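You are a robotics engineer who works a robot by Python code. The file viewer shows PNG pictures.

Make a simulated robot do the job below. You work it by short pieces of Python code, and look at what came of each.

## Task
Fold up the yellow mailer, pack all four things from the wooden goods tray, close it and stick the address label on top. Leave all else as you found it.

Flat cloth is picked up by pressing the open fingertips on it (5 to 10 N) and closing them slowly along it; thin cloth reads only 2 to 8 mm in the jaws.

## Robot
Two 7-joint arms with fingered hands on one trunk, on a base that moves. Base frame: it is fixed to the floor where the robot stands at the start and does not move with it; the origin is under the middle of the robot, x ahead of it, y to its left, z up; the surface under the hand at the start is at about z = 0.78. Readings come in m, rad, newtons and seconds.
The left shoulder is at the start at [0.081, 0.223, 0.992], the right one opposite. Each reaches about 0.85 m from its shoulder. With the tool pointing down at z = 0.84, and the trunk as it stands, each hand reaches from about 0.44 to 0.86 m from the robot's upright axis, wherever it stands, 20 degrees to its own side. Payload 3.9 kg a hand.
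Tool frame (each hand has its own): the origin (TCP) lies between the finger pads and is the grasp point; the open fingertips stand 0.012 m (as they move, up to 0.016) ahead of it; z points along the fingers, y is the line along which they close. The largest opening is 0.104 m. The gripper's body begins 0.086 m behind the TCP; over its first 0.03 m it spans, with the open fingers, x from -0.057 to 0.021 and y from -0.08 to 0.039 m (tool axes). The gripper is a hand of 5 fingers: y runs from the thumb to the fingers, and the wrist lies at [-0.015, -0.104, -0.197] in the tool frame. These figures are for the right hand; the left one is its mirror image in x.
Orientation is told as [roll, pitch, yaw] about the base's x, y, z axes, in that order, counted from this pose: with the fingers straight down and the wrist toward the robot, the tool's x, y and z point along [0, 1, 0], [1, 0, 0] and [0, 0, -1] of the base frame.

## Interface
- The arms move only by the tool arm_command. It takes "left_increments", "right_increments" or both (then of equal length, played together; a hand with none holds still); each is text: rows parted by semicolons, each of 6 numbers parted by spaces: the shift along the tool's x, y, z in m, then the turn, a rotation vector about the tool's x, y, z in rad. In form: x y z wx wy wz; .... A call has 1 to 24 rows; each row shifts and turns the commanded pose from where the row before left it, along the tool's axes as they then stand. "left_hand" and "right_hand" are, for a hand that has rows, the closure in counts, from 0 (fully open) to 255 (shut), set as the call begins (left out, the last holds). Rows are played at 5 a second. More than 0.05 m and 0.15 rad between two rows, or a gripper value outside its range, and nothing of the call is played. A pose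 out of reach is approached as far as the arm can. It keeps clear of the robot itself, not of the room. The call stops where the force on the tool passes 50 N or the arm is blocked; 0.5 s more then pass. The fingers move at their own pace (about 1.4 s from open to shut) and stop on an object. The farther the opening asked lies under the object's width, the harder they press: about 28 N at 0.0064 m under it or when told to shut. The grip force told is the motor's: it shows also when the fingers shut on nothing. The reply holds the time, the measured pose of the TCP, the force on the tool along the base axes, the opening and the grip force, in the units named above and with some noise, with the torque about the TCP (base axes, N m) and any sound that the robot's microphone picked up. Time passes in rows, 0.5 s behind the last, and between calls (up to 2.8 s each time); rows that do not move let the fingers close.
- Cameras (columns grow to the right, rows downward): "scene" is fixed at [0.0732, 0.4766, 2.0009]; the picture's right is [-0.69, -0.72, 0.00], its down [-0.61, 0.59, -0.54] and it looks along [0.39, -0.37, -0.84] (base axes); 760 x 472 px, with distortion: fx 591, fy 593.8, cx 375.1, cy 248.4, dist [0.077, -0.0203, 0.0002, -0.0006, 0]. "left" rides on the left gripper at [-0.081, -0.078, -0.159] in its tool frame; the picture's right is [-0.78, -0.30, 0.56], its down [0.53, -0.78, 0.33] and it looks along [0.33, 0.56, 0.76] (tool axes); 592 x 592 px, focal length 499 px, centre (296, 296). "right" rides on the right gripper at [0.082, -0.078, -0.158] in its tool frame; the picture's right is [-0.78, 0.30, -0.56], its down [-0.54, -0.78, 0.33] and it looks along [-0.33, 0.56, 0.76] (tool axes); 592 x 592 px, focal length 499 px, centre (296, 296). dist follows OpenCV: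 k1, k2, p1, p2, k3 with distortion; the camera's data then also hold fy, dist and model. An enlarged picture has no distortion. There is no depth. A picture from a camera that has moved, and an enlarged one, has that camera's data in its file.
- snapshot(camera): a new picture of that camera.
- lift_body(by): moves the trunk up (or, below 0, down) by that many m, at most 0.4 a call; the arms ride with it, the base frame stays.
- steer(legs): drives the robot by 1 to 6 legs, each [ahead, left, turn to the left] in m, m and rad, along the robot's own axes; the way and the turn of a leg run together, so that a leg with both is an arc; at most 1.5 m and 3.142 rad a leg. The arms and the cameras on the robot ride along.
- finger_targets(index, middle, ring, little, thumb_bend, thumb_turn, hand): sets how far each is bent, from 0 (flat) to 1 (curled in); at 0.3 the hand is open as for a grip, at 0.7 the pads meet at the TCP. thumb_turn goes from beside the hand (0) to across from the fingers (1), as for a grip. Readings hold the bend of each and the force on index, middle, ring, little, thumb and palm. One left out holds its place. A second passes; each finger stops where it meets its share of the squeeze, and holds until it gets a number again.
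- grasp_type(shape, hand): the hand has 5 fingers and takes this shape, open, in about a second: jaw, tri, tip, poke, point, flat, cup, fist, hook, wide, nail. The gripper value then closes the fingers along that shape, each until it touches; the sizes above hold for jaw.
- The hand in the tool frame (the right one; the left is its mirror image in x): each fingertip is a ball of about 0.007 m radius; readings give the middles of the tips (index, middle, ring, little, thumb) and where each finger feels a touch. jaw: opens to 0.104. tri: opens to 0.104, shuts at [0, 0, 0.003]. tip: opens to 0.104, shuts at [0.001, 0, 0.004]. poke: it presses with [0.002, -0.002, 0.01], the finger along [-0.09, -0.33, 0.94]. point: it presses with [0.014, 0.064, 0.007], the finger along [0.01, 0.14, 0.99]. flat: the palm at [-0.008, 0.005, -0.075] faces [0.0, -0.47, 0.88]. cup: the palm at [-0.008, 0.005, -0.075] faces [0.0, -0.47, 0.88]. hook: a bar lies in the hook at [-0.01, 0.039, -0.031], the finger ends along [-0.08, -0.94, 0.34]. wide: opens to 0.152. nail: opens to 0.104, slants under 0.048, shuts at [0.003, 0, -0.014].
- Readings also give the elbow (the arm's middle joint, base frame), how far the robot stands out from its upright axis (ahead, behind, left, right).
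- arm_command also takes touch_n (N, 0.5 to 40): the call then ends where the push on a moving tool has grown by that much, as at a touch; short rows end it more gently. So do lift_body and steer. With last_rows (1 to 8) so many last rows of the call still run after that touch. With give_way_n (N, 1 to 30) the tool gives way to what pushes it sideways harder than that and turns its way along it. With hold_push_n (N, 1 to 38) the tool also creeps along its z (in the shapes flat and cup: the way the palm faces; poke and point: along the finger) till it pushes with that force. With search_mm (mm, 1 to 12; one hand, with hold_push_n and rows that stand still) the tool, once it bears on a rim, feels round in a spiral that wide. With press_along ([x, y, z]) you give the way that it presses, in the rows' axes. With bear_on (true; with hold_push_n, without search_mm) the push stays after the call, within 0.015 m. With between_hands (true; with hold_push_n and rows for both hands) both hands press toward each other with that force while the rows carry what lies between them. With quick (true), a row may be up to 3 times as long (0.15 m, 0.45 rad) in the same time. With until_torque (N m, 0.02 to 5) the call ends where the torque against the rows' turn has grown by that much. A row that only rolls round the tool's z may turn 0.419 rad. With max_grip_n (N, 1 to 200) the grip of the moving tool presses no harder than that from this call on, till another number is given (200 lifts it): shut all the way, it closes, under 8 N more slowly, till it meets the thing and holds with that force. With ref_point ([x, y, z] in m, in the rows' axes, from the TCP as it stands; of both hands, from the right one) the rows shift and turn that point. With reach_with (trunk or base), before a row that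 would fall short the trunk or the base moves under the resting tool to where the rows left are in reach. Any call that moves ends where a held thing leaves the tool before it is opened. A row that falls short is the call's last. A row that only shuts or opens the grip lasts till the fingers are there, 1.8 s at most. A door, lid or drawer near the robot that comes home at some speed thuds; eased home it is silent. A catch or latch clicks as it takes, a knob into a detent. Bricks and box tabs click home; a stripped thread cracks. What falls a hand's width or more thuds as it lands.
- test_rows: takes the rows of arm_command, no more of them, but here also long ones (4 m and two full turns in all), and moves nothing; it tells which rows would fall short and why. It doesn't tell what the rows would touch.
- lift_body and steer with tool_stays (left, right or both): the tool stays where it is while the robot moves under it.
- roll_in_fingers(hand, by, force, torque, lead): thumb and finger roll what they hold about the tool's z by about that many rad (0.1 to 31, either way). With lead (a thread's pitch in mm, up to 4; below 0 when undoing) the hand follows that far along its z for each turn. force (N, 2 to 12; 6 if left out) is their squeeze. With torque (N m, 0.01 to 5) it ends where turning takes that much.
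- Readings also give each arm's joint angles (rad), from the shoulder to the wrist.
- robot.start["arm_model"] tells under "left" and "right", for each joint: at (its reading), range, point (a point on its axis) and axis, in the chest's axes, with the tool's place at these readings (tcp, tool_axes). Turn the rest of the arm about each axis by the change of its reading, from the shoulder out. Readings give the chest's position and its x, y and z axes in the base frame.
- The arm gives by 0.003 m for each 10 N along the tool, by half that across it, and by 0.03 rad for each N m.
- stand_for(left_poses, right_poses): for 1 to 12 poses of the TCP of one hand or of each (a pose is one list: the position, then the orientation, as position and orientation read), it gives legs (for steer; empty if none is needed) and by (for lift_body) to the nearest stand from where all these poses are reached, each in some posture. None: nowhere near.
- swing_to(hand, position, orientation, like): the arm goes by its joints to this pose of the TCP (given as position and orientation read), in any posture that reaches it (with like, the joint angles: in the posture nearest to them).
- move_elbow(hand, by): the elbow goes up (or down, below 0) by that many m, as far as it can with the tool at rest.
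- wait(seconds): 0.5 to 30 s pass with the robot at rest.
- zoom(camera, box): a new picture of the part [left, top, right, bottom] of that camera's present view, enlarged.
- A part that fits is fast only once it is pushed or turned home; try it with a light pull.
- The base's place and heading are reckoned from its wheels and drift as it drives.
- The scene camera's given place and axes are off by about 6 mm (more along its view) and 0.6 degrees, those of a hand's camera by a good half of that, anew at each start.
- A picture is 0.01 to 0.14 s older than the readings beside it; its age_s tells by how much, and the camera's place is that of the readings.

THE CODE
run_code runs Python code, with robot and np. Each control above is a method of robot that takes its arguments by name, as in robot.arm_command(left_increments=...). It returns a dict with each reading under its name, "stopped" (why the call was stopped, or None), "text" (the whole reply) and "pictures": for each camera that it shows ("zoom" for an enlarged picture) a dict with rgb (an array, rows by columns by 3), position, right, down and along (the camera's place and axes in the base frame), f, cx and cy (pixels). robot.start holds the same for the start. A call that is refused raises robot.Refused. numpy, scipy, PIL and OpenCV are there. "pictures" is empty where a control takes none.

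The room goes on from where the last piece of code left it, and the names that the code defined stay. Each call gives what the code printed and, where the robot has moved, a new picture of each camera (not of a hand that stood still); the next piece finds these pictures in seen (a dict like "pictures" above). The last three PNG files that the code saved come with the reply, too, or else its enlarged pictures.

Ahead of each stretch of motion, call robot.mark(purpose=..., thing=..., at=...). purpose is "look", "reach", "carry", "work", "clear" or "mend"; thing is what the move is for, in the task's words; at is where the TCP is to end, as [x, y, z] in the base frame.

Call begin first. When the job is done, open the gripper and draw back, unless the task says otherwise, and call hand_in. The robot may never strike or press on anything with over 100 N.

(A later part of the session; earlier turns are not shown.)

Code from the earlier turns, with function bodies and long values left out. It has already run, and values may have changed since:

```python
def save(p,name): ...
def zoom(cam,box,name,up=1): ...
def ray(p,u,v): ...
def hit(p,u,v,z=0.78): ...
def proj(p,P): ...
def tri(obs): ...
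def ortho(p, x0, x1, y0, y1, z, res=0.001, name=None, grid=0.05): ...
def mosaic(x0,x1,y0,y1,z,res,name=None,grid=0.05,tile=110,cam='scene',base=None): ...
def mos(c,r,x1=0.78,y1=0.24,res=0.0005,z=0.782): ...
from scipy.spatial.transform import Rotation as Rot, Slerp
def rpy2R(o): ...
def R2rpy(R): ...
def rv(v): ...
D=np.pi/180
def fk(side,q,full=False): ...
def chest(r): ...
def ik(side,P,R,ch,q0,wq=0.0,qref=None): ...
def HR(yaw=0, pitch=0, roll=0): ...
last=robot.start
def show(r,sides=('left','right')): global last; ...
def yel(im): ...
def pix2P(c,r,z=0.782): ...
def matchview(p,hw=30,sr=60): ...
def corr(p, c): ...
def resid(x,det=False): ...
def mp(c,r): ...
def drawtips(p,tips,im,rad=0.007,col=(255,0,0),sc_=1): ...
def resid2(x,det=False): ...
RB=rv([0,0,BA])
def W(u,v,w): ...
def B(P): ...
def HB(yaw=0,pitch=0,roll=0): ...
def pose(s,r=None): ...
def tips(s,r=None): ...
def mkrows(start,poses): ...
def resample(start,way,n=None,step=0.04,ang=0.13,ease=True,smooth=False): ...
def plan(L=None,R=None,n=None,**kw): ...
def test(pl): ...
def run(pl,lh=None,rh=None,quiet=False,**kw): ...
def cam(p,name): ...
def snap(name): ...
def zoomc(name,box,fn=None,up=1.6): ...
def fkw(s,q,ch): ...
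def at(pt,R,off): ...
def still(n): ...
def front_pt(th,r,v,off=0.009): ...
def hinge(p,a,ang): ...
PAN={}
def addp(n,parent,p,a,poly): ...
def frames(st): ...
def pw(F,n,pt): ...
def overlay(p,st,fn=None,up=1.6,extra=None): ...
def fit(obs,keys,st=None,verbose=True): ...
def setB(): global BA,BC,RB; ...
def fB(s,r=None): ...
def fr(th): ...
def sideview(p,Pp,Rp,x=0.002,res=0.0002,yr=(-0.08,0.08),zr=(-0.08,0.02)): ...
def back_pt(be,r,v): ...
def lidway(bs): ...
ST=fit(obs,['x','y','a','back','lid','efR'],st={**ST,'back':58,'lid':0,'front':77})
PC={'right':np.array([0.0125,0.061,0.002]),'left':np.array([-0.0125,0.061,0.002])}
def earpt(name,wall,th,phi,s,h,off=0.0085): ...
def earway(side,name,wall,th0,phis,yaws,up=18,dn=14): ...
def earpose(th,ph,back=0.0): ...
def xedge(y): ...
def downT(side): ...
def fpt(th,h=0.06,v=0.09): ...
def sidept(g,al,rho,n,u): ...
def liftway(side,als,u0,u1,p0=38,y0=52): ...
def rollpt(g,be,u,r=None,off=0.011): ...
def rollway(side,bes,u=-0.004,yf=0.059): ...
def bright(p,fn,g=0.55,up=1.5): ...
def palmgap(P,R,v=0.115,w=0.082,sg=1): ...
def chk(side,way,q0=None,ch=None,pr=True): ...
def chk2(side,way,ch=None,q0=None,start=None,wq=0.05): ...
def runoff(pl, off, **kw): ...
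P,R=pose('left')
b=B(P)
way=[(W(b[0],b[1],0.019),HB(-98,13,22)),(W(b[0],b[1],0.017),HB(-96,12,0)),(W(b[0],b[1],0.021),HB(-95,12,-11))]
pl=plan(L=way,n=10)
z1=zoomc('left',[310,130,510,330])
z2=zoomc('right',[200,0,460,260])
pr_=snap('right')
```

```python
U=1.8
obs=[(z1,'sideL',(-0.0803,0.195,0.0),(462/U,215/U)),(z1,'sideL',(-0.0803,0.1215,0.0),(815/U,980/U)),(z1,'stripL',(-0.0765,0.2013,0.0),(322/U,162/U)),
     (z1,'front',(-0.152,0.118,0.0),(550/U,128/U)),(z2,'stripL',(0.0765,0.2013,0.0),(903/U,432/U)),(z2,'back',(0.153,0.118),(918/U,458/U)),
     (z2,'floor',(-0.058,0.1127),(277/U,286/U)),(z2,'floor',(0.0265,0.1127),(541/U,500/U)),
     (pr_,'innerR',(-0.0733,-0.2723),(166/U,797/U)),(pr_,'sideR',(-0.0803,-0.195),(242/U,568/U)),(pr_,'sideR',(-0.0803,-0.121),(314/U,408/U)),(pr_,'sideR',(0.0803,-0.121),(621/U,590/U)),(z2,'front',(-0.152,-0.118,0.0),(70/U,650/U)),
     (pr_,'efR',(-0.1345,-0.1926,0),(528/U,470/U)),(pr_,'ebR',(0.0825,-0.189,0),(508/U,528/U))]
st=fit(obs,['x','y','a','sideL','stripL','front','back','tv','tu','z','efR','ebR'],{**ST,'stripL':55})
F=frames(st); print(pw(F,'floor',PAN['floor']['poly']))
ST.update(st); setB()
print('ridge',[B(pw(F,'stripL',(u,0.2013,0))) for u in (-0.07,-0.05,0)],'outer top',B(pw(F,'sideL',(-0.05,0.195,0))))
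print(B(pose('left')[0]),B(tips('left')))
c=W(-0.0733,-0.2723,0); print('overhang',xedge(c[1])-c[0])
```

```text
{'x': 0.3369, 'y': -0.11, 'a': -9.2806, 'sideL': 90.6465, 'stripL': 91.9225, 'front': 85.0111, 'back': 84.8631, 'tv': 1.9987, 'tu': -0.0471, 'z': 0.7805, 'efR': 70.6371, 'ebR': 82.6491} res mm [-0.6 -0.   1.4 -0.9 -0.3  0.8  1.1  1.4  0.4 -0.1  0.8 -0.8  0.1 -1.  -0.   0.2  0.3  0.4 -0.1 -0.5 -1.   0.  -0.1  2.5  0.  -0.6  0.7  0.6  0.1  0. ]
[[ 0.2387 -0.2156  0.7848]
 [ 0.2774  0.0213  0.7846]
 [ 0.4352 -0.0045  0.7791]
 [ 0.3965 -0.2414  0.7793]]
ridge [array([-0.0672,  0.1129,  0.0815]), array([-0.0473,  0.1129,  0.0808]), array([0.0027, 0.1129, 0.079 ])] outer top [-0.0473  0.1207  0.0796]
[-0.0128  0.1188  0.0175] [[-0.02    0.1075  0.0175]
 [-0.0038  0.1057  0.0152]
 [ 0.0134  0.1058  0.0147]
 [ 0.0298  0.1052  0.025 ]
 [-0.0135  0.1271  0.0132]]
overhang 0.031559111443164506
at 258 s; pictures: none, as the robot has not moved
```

```python
Rp=HB(55,8); t1=at((-0.052,0.1165,0.103),Rp,PC['right'])
robot.mark(purpose='reach',thing='top of the left side wall of the yellow mailer',at=[float(x) for x in t1[0]])
show(robot.grasp_type(shape='point',hand='right'),sides=['right'])
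mid=at((-0.06,0.06,0.13),HB(60,8),PC['right'])
pl=plan(R=[mid,t1],smooth=True); test(pl)
r=run(pl)
print(B(tips('right'))[0],fB('left'),fB('right'))
z1=zoomc('left',[250,60,470,280]); bright(z1,'l.png',0.7,1.8)
```

```text
right t=259.1 P [ 0.2642 -0.3572  0.9035] rpy [ 0.2 -5.3 74.9] F [0.2, -0.2, -0.1] w 0.0002 ff [0.1, 0.0, 0.1, 0.1, 0.0, 0.0]
every row is in reach
right fingertips at the last pose, as now bent (base frame): [[0.304, 0.014, 0.884], [0.267, -0.058, 0.928], [0.275, -0.072, 0.929], [0.284, -0.082, 0.934], [0.277, -0.008, 0.904]]
  >> right joints allow a turn about the tool's z of : [1.92, -3.84]
right t=262.3 P [ 0.2712 -0.0425  0.8732] rpy [-0.1 -7.8 46.1] F [0.3, 0.4, -0.1] w 0.0961 ff [0.1, 0.0, 0.0, 0.1, 0.0, 0.0]
   right B [-0.0758  0.0561  0.0942] err mm [ 0.5 -0.9  0. ] deg 0.4 q [ 1.77  0.47 -1.63  2.15  0.86 -1.16  1.21] elbow [0.2471, -0.4461, 1.0726]
[-0.0528  0.1149  0.1026] [-0.4  0.5 -0.2] [ 0.2  0.4 -0.1]
at 262 s; pictures: scene, right, l.png
```

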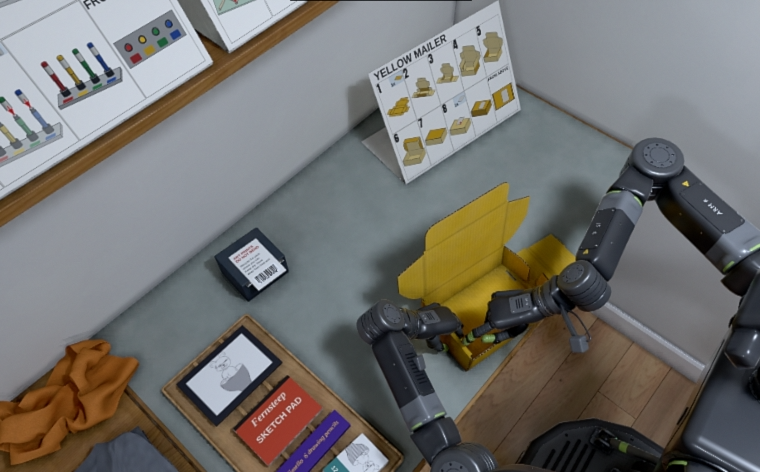

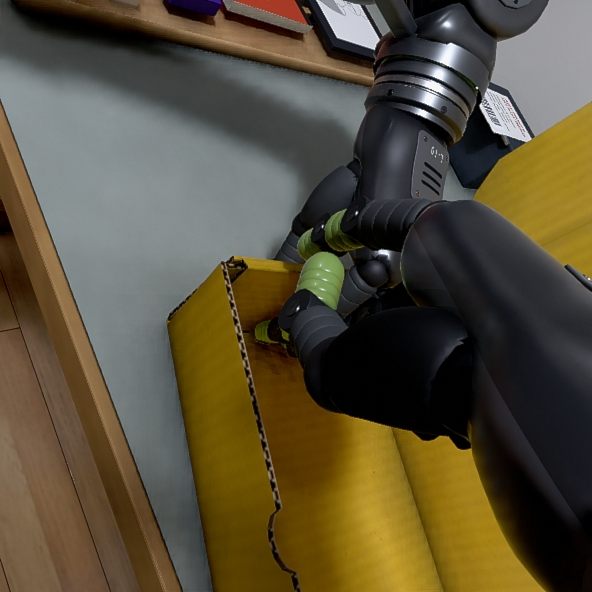

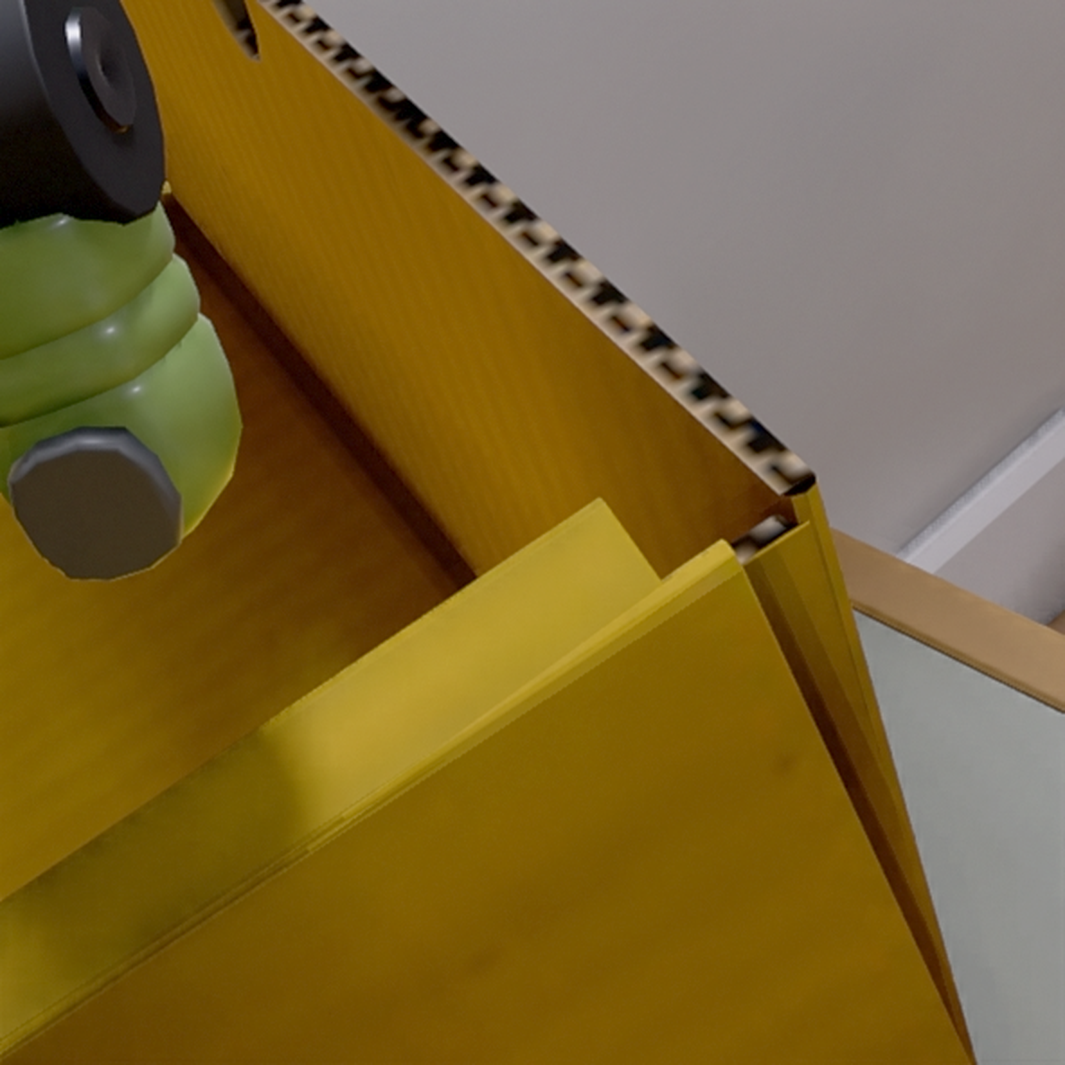

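```python
z2=zoomc('right',[205,205,345,345]); 
F=frames({**ST,'stripL':55})
line=[np.array([W(-0.052,0.1165,0.103),W(-0.052,0.1165,0.082)]),np.array([tips('right')[0],tips('right')[0]-[0,0,0.021]])]
overlay(z2,{**ST,'stripL':55,'innerL':125},'r.png',up=1.8,extra=line); overlay(z1,{**ST,'stripL':55,'innerL':125},'l.png',up=1.8,extra=line)
```

```text
at 262 s; pictures: r.png, l.png
```

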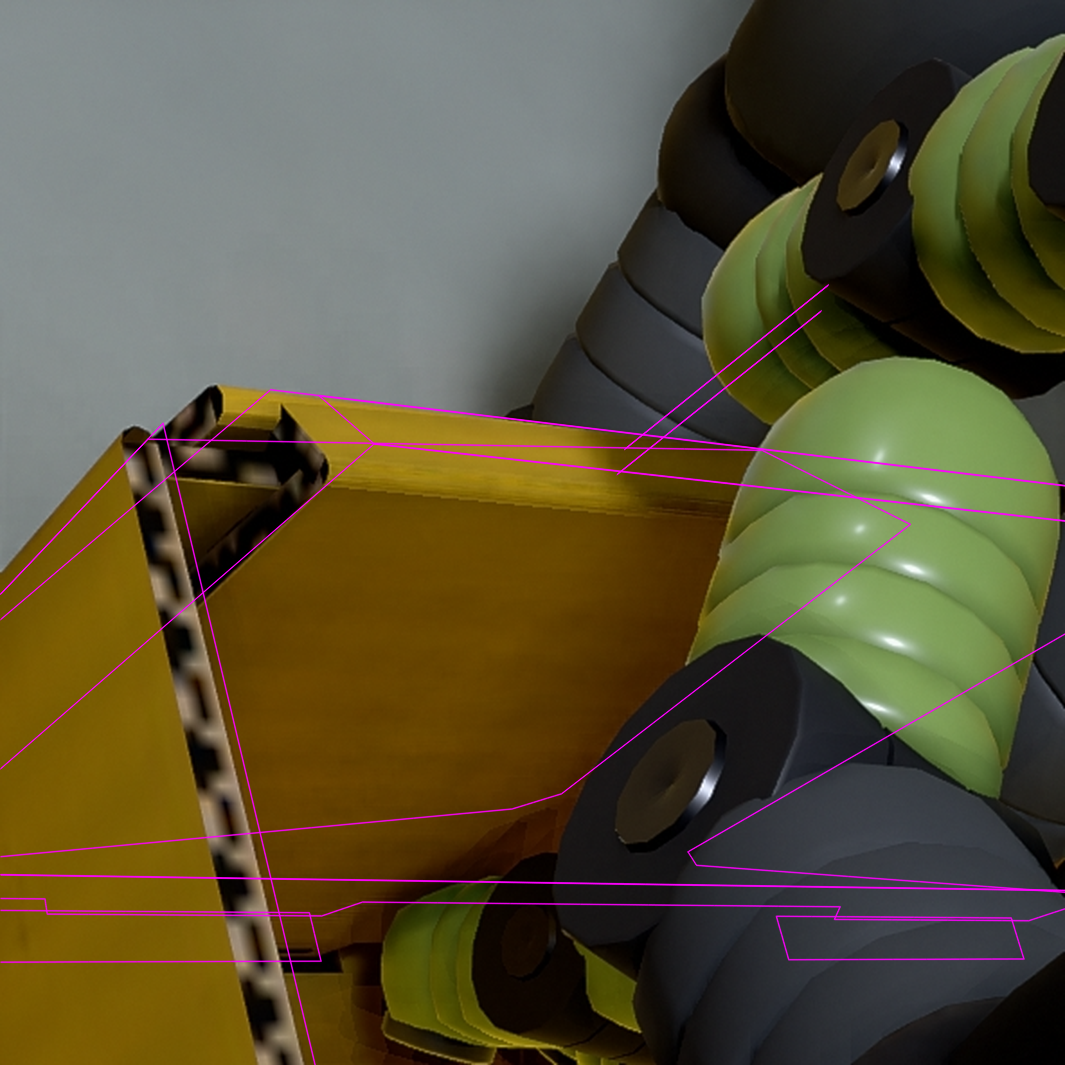

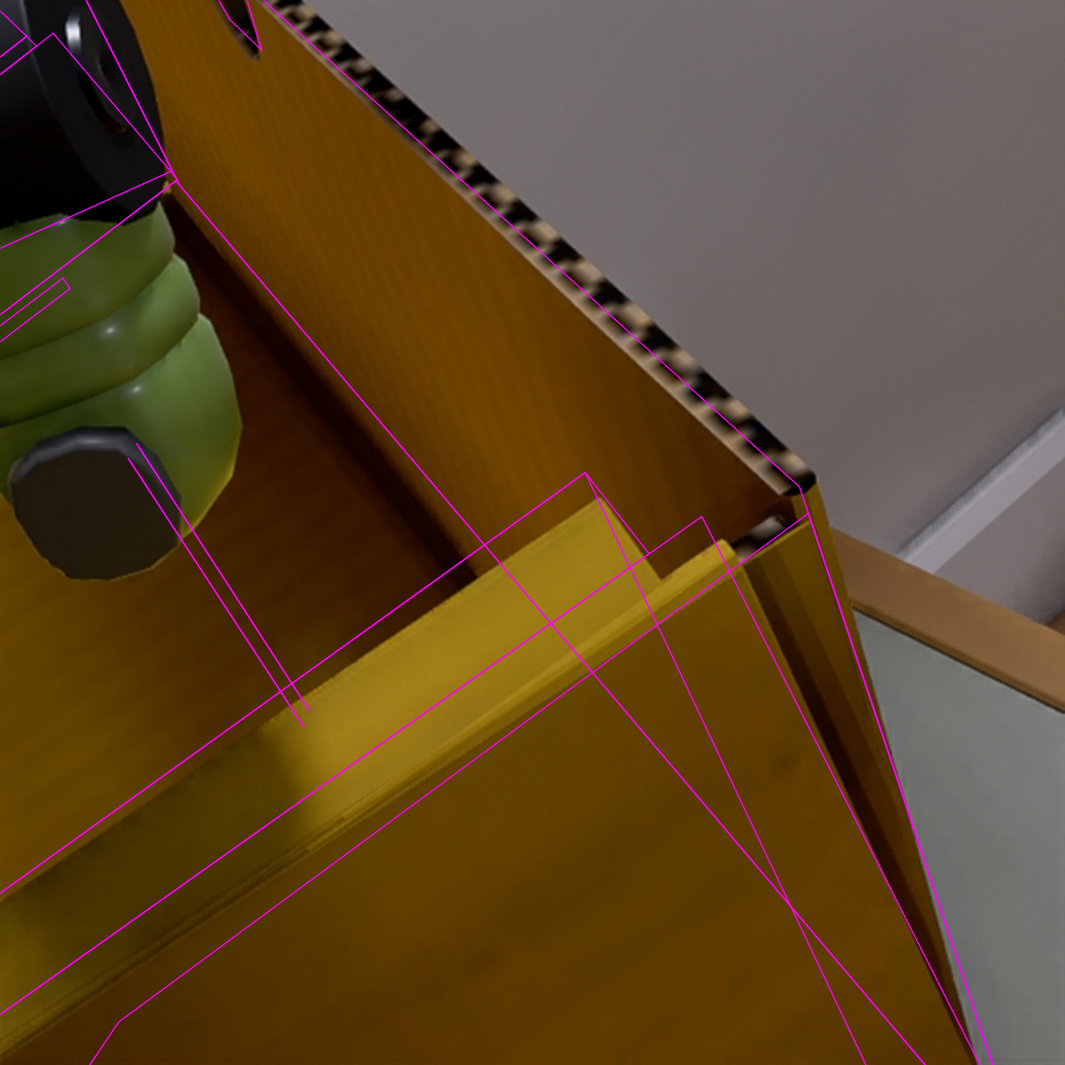

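```python
t2=at((-0.052,0.1165,0.091),Rp,PC['right'])
robot.mark(purpose='work',thing='top of the left side wall: press it down so the tabs click',at=[float(x) for x in t2[0]-np.array([0,0,0.008])])
pl=plan(R=[t2],n=2); 
rows=mkrows(pose('right'),pl['right'])+'; '+still(10)
r=show(robot.arm_command(right_increments=rows,hold_push_n=25,press_along=downT('right')))
print(B(tips('right'))[0],last['right_touch'],fB('left'),fB('right'))
z2=zoomc('right',[205,205,345,345]); bright(z2,'r.png',0.7,1.8)
z1=zoomc('left',[250,60,470,280]); bright(z1,'l.png',0.7,1.8)
```

```text
>> right joints allow a turn about the tool's z of : [1.92, -0.698]
left t=265.3 P [0.3434 0.0082 0.7966] rpy [  -9.7  -11.5 -105.7] F [0.7, -4.6, -1.4] w 0.0076 ff [6.3, 0.9, 0.2, 0.0, 3.6, 0.1]
right t=265.3 P [ 0.2712 -0.0365  0.8321] rpy [  0.4 -10.8  46.2] F [-1.6, 5.8, 25.2] w 0.0001 ff [14.0, 0.1, 0.1, 0.0, 14.7, 0.1]
[-0.0506  0.1238  0.0682] [[0.0116, 0.0625, -0.0105], None, None, None, [0.0132, 0.0107, -0.02]] [ 1.  -2.2 -2.1] [-1.5  2.9 14.7]
at 265 s; pictures: scene, right, r.png, l.png
```

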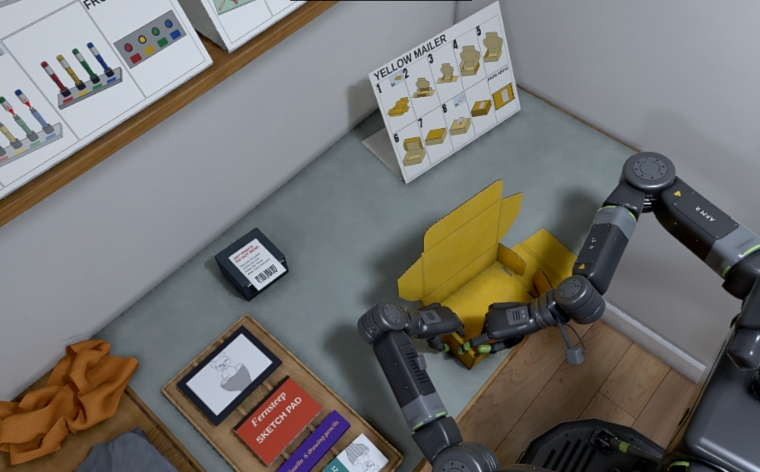

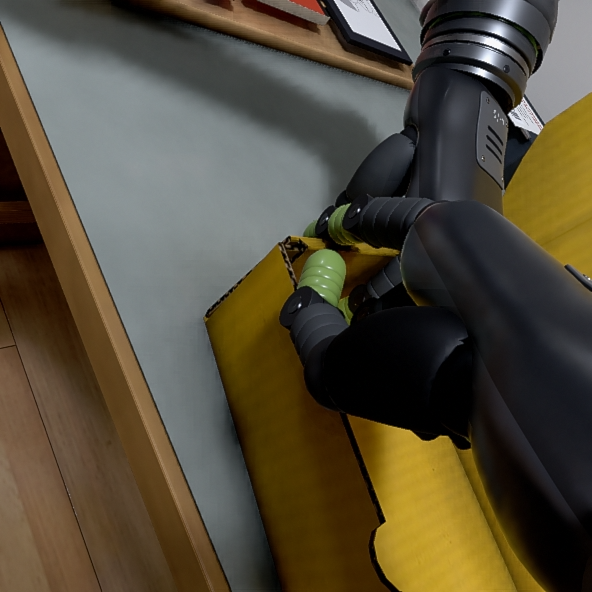

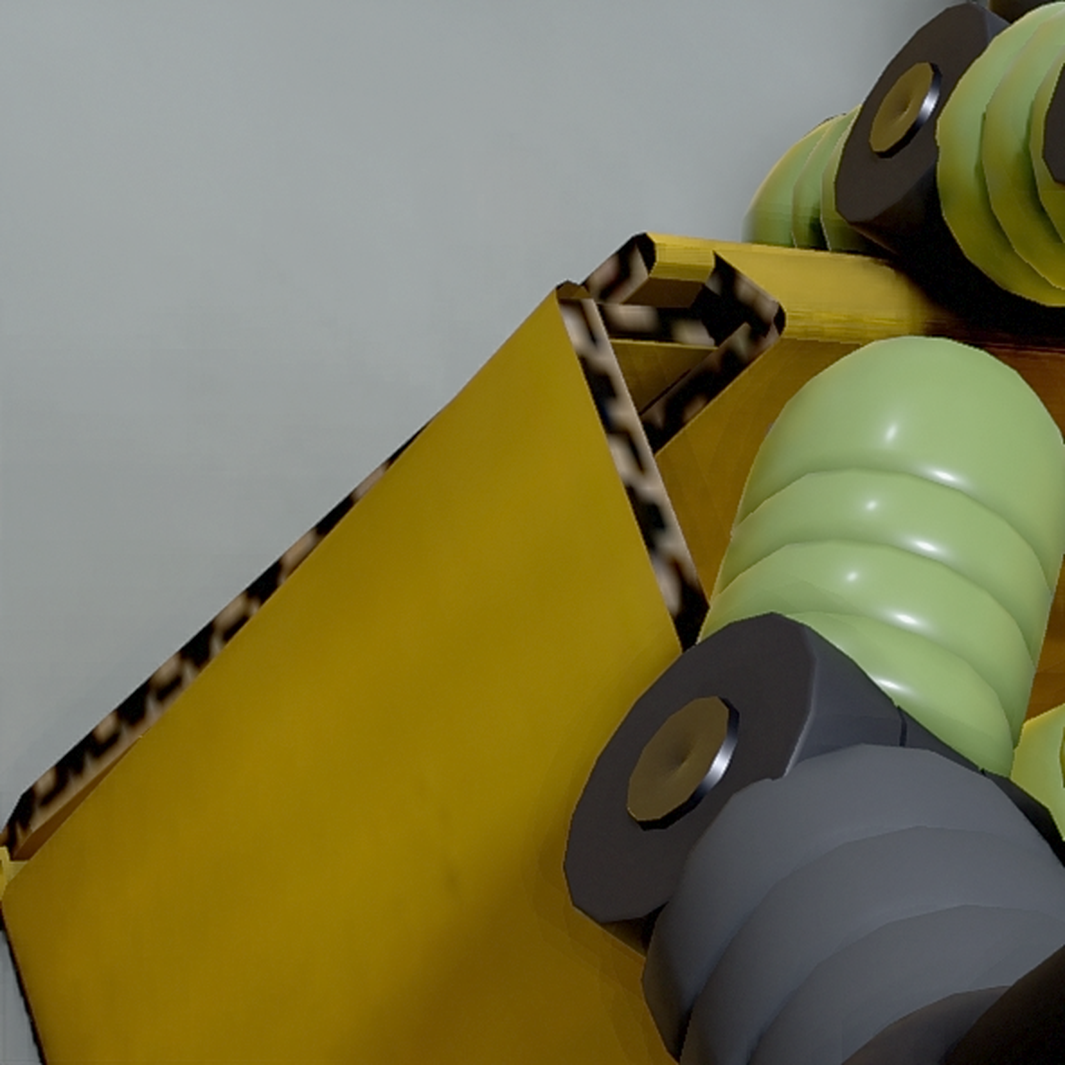

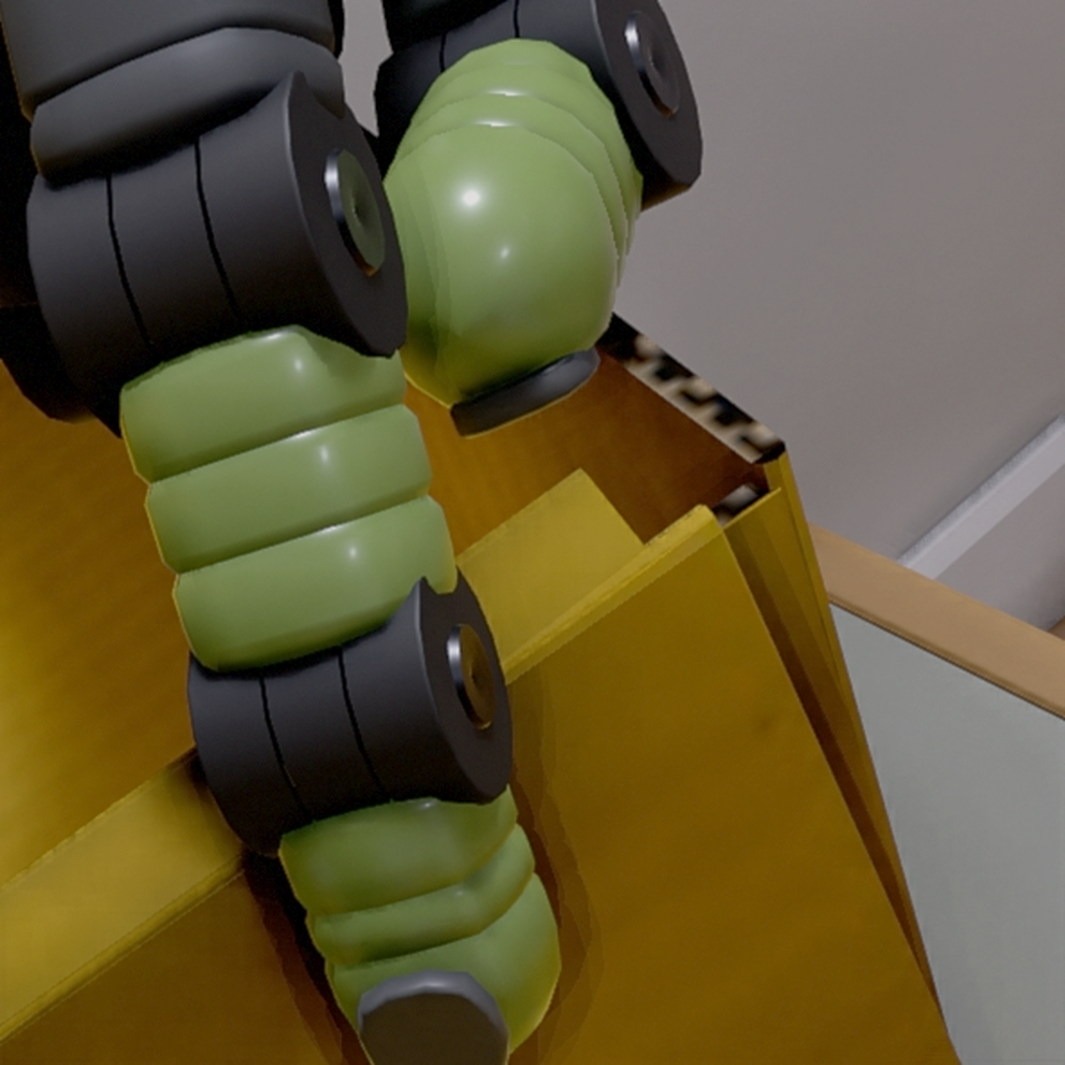

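```python
tg=(W(0.026,0.1182,0.021),HB(-96,13,7))
pl=plan(L=[tg],n=7); test(pl)
robot.mark(purpose='mend',thing='left side wall: slide the pinch back so the palm comes over its middle',at=[float(x) for x in tg[0]])
r=run(pl,max_grip_n=5,lh=255)
print(fB('left'),fB('right'),last['left_gripper_force']); print(B(tips('left')),last['left_touch'])
```

```text
every row is in reach
left fingertips at the last pose, as now bent (base frame): [[0.374, -0.009, 0.798], [0.391, -0.011, 0.8], [0.407, -0.012, 0.805], [0.42, -0.013, 0.82], [0.384, 0.01, 0.796]]
  >> left joints allow a turn about the tool's z of : [1.571, -4.014]
left t=267.2 P [0.3789 0.0037 0.8001] rpy [   6.8  -12.7 -105.7] F [-6.6, -2.1, 0.2] w 0.0088 ff [5.0, 0.4, 1.0, 0.0, 3.3, 0.0]
   left B [0.0231 0.119  0.0211] err mm [-2.7  1.3  0.1] deg 0.5 q [ 1.22  0.39 -0.86  1.12  1.77 -1.55 -1.45] elbow [0.1231, 0.229, 0.9234]
[-6.2 -3.1  0.2] [-0.4 10.3 23.2] 4.5
[[0.0167 0.1063 0.0187]
 [0.0324 0.1062 0.0212]
 [0.0496 0.1073 0.0253]
 [0.0626 0.1086 0.0407]
 [0.0219 0.1275 0.0166]] [[-0.0064, 0.007, 0.0034], [0.0097, 0.0054, 0.0022], [0.0266, 0.0032, -0.0005], None, [-0.0005, -0.0032, 0.0042]]
at 267 s; pictures: scene, left
```

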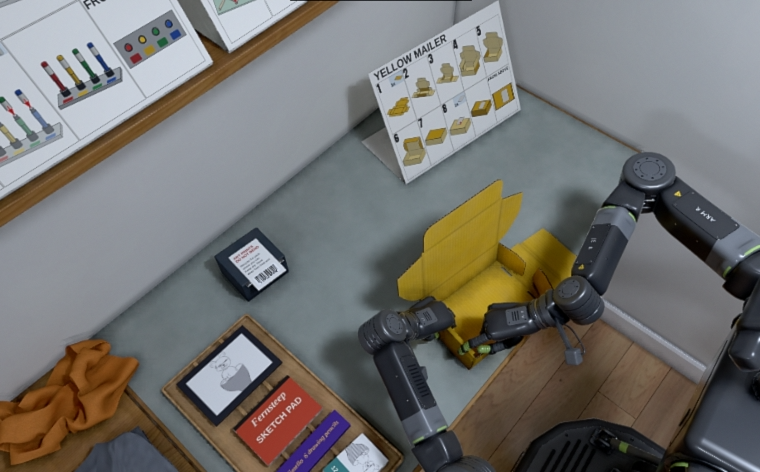

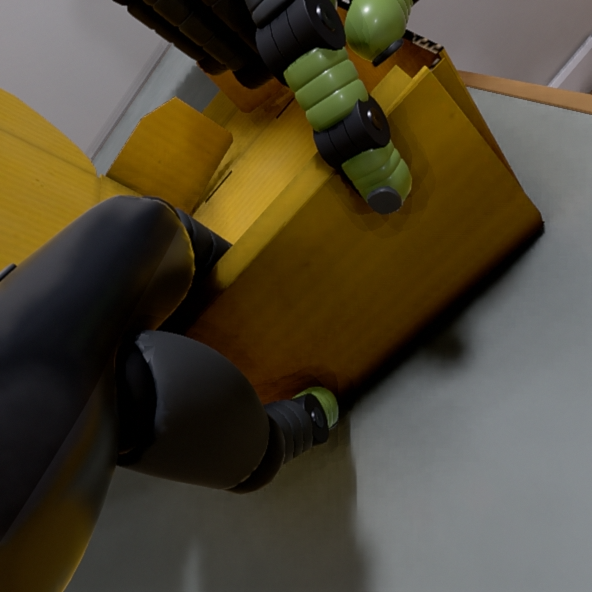

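```python
PL,RL=pose('left'); PR,RR=pose('right')
n=18
wr=[(PR+np.array([0,0,0.05]),Rp),at((-0.05,-0.11,0.115),HB(80,6),PC['right']),at((-0.035,-0.18,0.05),HB(85,5),PC['right'])]
tL=(W(0.0235,0.1185,0.0255),HB(-97,13,35))
PLc=(PL+RB@np.array([0.003,-0.001,0]),RL)
pl={'right':resample((PR-np.array([0,0,0.008]),RR),wr,n=n,smooth=True),'left':[PLc]*2+[(PL,RL)]*6+resample((PL,RL),[(W(0.0235,0.1185,0.0205),HB(-97,13,24)),tL],n=n-8)}
print([B(p[0]+p[1]@PC['right']).round(3).tolist() for p in pl['right']])
test(pl)
```

```text
[[-0.053, 0.124, 0.07], [-0.053, 0.124, 0.094], [-0.053, 0.124, 0.111], [-0.055, 0.121, 0.112], [-0.056, 0.11, 0.113], [-0.056, 0.091, 0.114], [-0.056, 0.067, 0.115], [-0.055, 0.039, 0.115], [-0.054, 0.008, 0.115], [-0.053, -0.023, 0.115], [-0.052, -0.053, 0.115], [-0.051, -0.081, 0.115], [-0.05, -0.105, 0.115], [-0.048, -0.124, 0.111], [-0.045, -0.142, 0.098], [-0.041, -0.159, 0.078], [-0.037, -0.173, 0.06], [-0.035, -0.18, 0.05]]
every row is in reach
left fingertips at the last pose, as now bent (base frame): [[0.377, -0.01, 0.801], [0.39, -0.01, 0.809], [0.404, -0.009, 0.821], [0.408, -0.007, 0.84], [0.385, 0.01, 0.8]]
right fingertips at the last pose, as now bent (base frame): [[0.27, -0.29, 0.824], [0.274, -0.366, 0.877], [0.289, -0.373, 0.881], [0.301, -0.377, 0.886], [0.258, -0.322, 0.849]]
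at 267 s; pictures: scene
```

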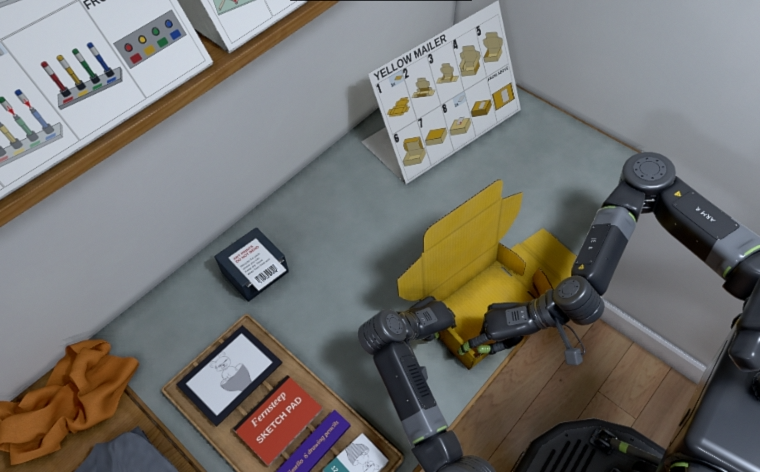

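```python
def runfrom(pl,starts,**kw):
    args={s+'_increments':mkrows(starts.get(s,pose(s)),p) for s,p in pl.items()}
    for k,nm in (('lh','left_hand'),('rh','right_hand')):
        if k in kw: args[nm]=kw.pop(k)
    r=show(robot.arm_command(**args,**kw),sides=list(pl))
    for s,p in pl.items(): print('  ',s,'B',B(pose(s)[0]),'err mm',((pose(s)[0]-p[-1][0])*1000).round(1),'deg %.1f'%(Rot.from_matrix(pose(s)[1].T@p[-1][1]).magnitude()/D),'q',np.round(last[s+'_joint angles'],2))
    return r
sR=(PR-np.array([0,0.002,0.009]),Rp)
pl['right']=resample(sR,wr,n=n,smooth=True)
robot.mark(purpose='reach',thing='right front ear of the yellow mailer; left palm over the left wall top',at=[float(x) for x in wr[-1][0]])
r=runfrom(pl,{'right':sR,'left':PLc})
print(fB('left'),fB('right')); print(B(tips('left')),last['left_touch'],B(tips('right'))[0])
z1=zoomc('left',[130,110,390,370]); bright(z1,'l.png',0.6,1.8)
```

```text
>> left joints allow a turn about the tool's z of : [3.665, -2.094]
  >> right joints allow a turn about the tool's z of : [2.793, -2.967]
right t=272.0 P [ 0.2709 -0.3528  0.817 ] rpy [-0.1 -5.3 75.3] F [0.3, 0.3, 0.9] w 0.0961 ff [0.0, 0.1, 0.0, 0.1, 0.0, 0.0]
left t=272.0 P [0.379  0.0043 0.8061] rpy [  34.4  -13.  -105.7] F [-0.7, 0.4, 2.9] w 0.0092 ff [2.0, 0.6, 2.8, 0.5, 5.8, 4.8]
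   right B [-0.026  -0.2502  0.038 ] err mm [-0.6 -6.  -6.5] deg 0.5 q [ 1.65  1.47 -1.7   2.1   1.95 -0.8  -0.75]
   left B [0.0231 0.1196 0.0271] err mm [-0.2  1.2  1.6] deg 0.8 q [ 0.95  0.58 -0.72  1.56  1.7  -1.15 -1.6 ]
[-0.8  0.3  2.9] [0.2 0.3 0.9]
[[0.0194 0.1079 0.0245]
 [0.032  0.1089 0.0329]
 [0.0456 0.1104 0.0431]
 [0.0508 0.1113 0.0634]
 [0.0244 0.1294 0.022 ]] [[-0.0108, 0.0207, -0.07], [0.0106, 0.0037, 0.0022], [0.0277, 0.0045, 0.0009], [0.0414, 0.0071, -0.0135], [-0.0006, -0.0052, 0.0038]] [-0.0344 -0.1873  0.0429]
at 272 s; pictures: scene, right, left, l.png
```

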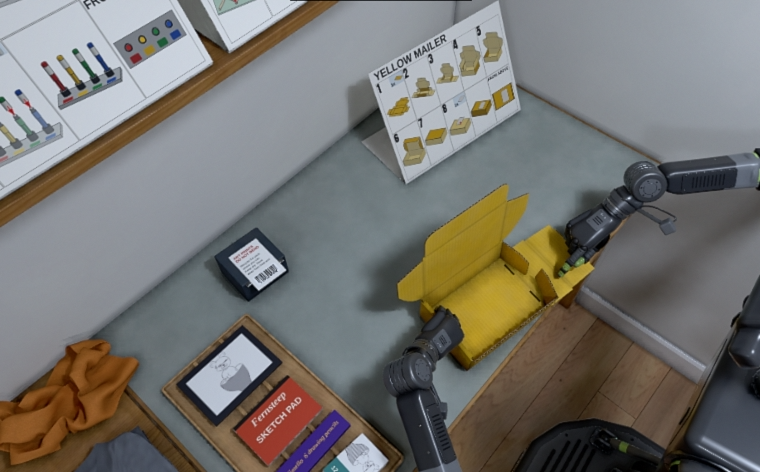

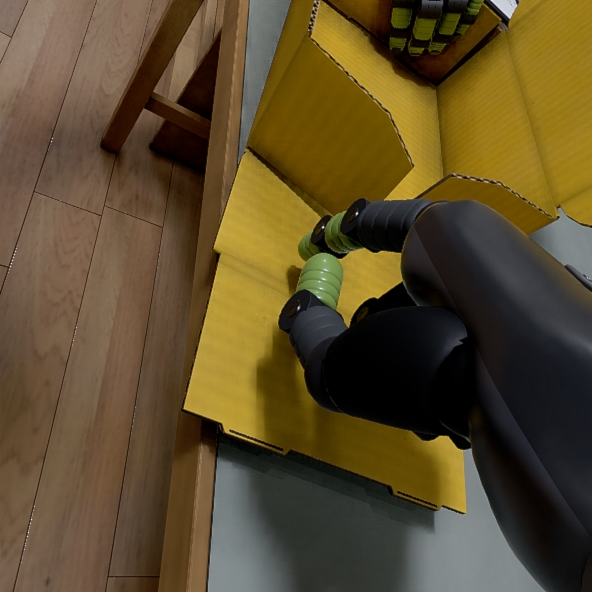

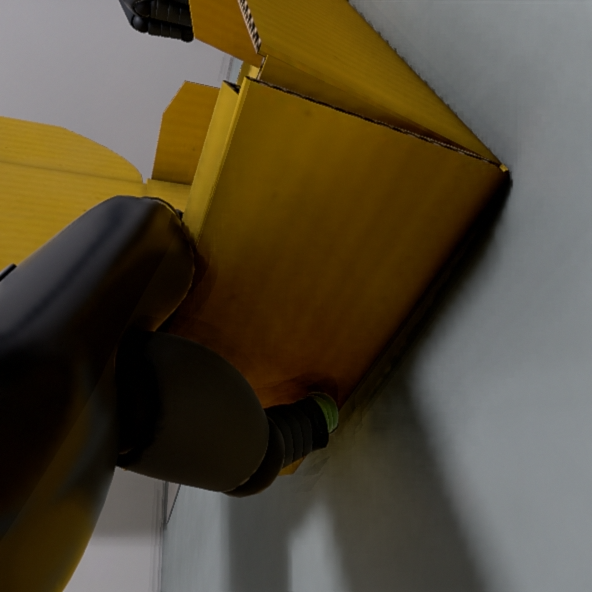

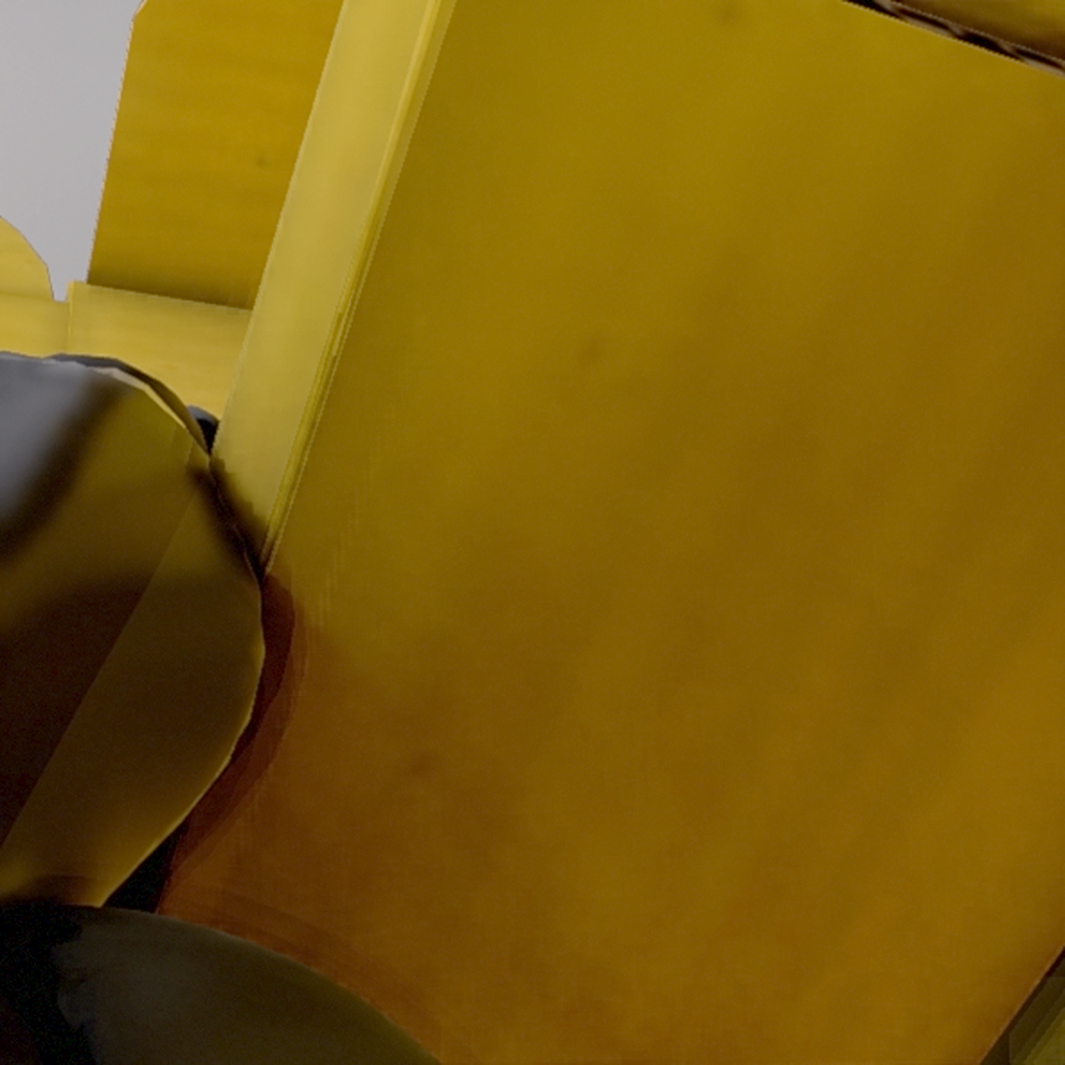

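```python
robot.mark(purpose='work',thing='top of the left side wall: press it down so the tabs click',at=[float(x) for x in pose('left')[0]-np.array([0,0,0.008])])
r=show(robot.arm_command(left_increments=still(10),hold_push_n=28,press_along=downT('left')),sides=['left'])
print(fB('left'),last['left_gripper_force'],B(pose('left')[0])); print(B(tips('left')),last['left_touch'],last['left_wrist_torque'])
z1=zoomc('left',[170,30,330,190]); bright(z1,'l.png',0.6,1.8)
z2=zoomc('right',[370,0,520,150]); bright(z2,'r.png',0.6,1.8)
```

```text
>> left joints allow a turn about the tool's z of : [3.665, -2.094]
left t=274.3 P [0.381  0.0032 0.7984] rpy [  33.   -13.6 -105.1] F [4.9, -1.0, 26.8] w 0.0093 ff [2.7, 0.8, 2.0, 0.6, 6.3, 23.7]
[ 4.1  0.4 21.2] 4.9 [0.0252 0.1189 0.0194]
[[0.0218 0.1076 0.016 ]
 [0.0359 0.1081 0.0246]
 [0.0485 0.1098 0.0361]
 [0.0539 0.1107 0.0557]
 [0.0268 0.1285 0.0145]] [[-0.0055, 0.005, 0.0019], [0.0113, 0.005, 0.0024], [0.0277, 0.0052, -0.0003], [0.0427, 0.0079, -0.0129], [-0.0007, -0.0049, 0.0037]] [0.42, 1.75, -0.01]
at 274 s; pictures: scene, left, l.png, r.png
```

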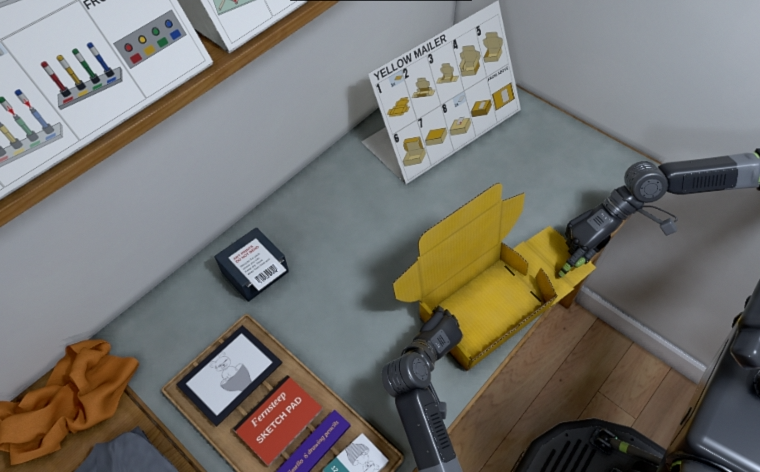

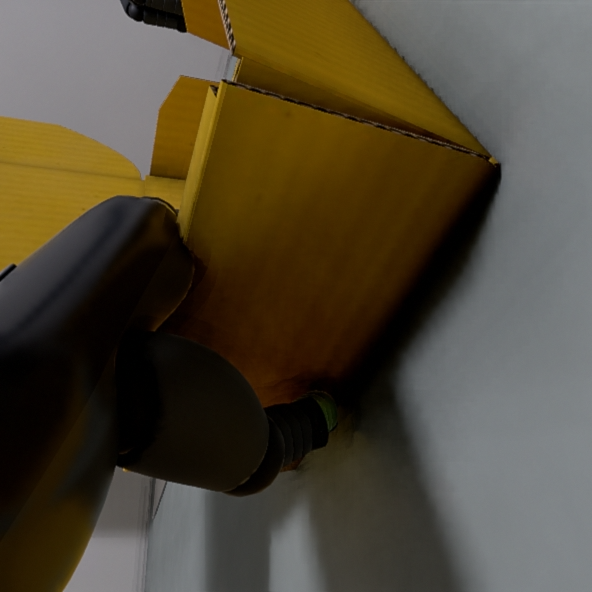

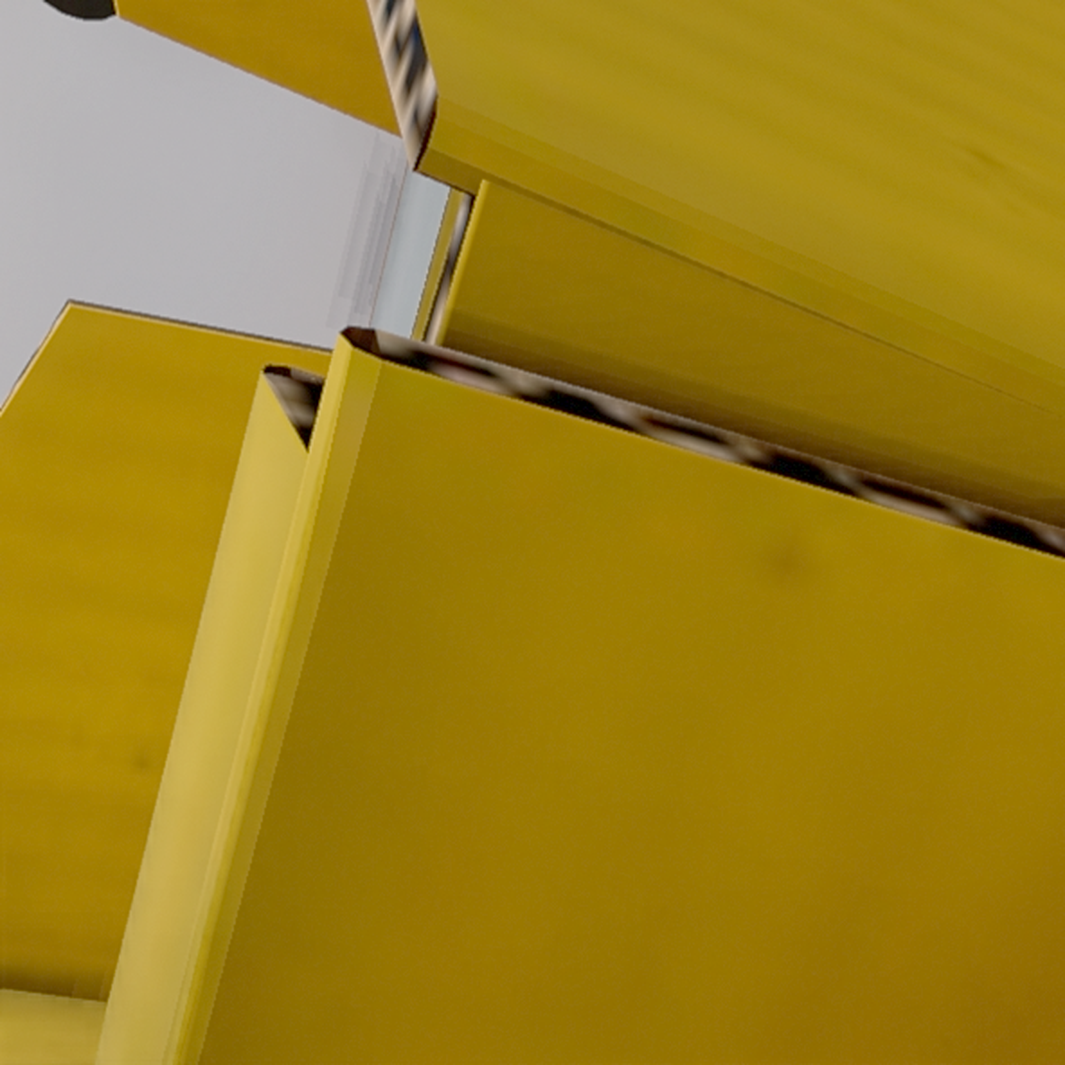

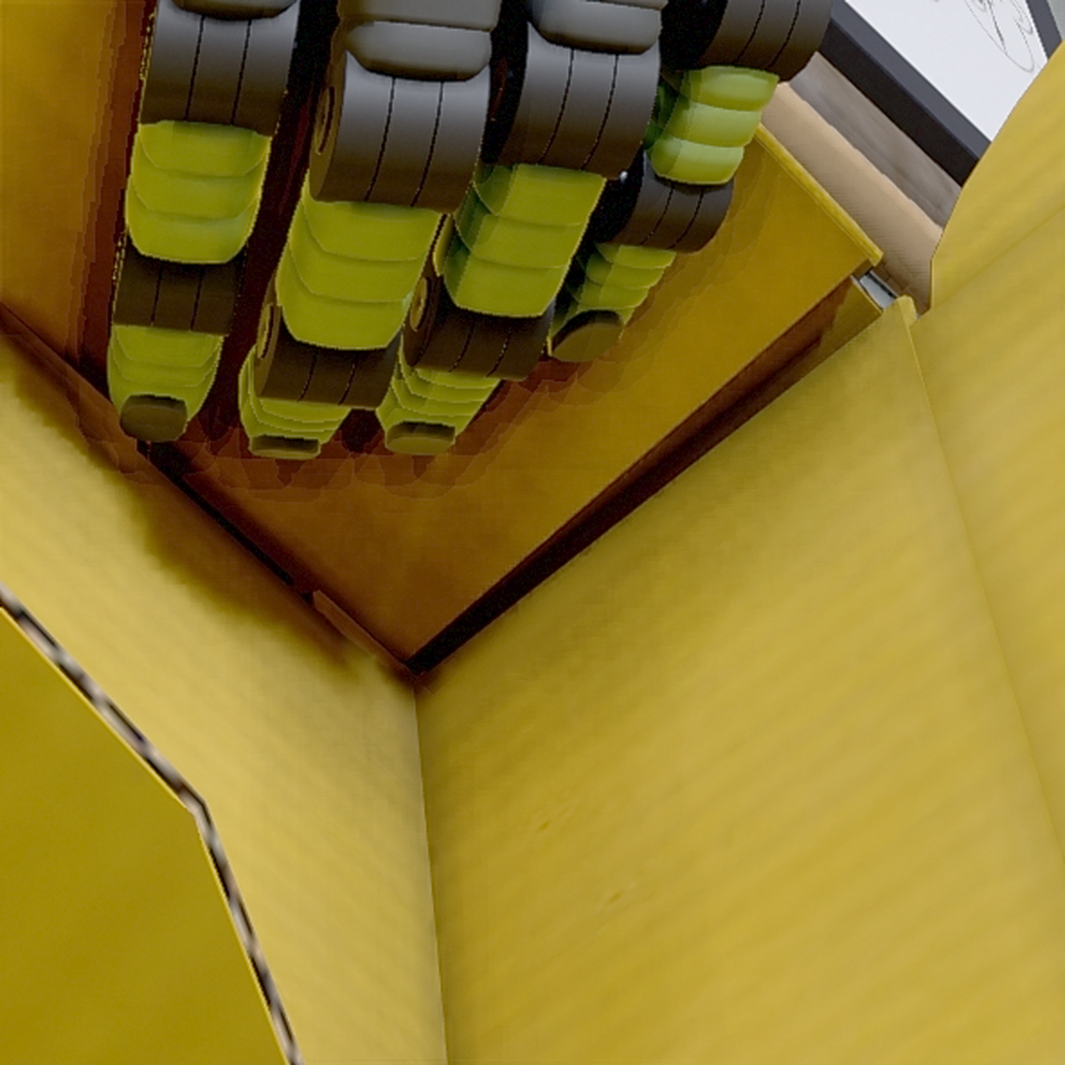

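```python
r=show(robot.arm_command(left_increments=still(7),hold_push_n=37,press_along=downT('left')),sides=['left'])
print(fB('left'),last['left_gripper_force'],B(pose('left')[0])); print(B(tips('left')),last['left_touch'],last['left_wrist_torque'])
z1=zoomc('left',[170,30,330,190]); bright(z1,'l.png',0.6,1.8)
z2=zoomc('right',[380,20,480,120]); bright(z2,'r.png',0.5,1.8)
```

```text
>> left joints allow a turn about the tool's z of : [3.665, -2.094]
  >> heard : click, click
left t=275.9 P [0.3799 0.0042 0.7978] rpy [  32.9  -13.8 -104.9] F [3.3, 0.5, 35.9] w 0.0093 ff [2.4, 0.7, 1.9, 0.6, 7.5, 30.8]
[ 3.7  1.3 34.1] 4.8 [0.024  0.1197 0.0188]
[[0.0206 0.1084 0.0154]
 [0.0347 0.109  0.024 ]
 [0.0474 0.1107 0.0355]
 [0.0529 0.1114 0.0539]
 [0.0255 0.1293 0.0138]] [[-0.0054, 0.0044, 0.0017], [0.0113, 0.0051, 0.0015], [0.0282, 0.0046, -0.0003], [0.0431, 0.0077, -0.0126], [0.0002, -0.0046, 0.0038]] [0.48, 1.97, 0.03]
at 276 s; pictures: scene, l.png, r.png
```

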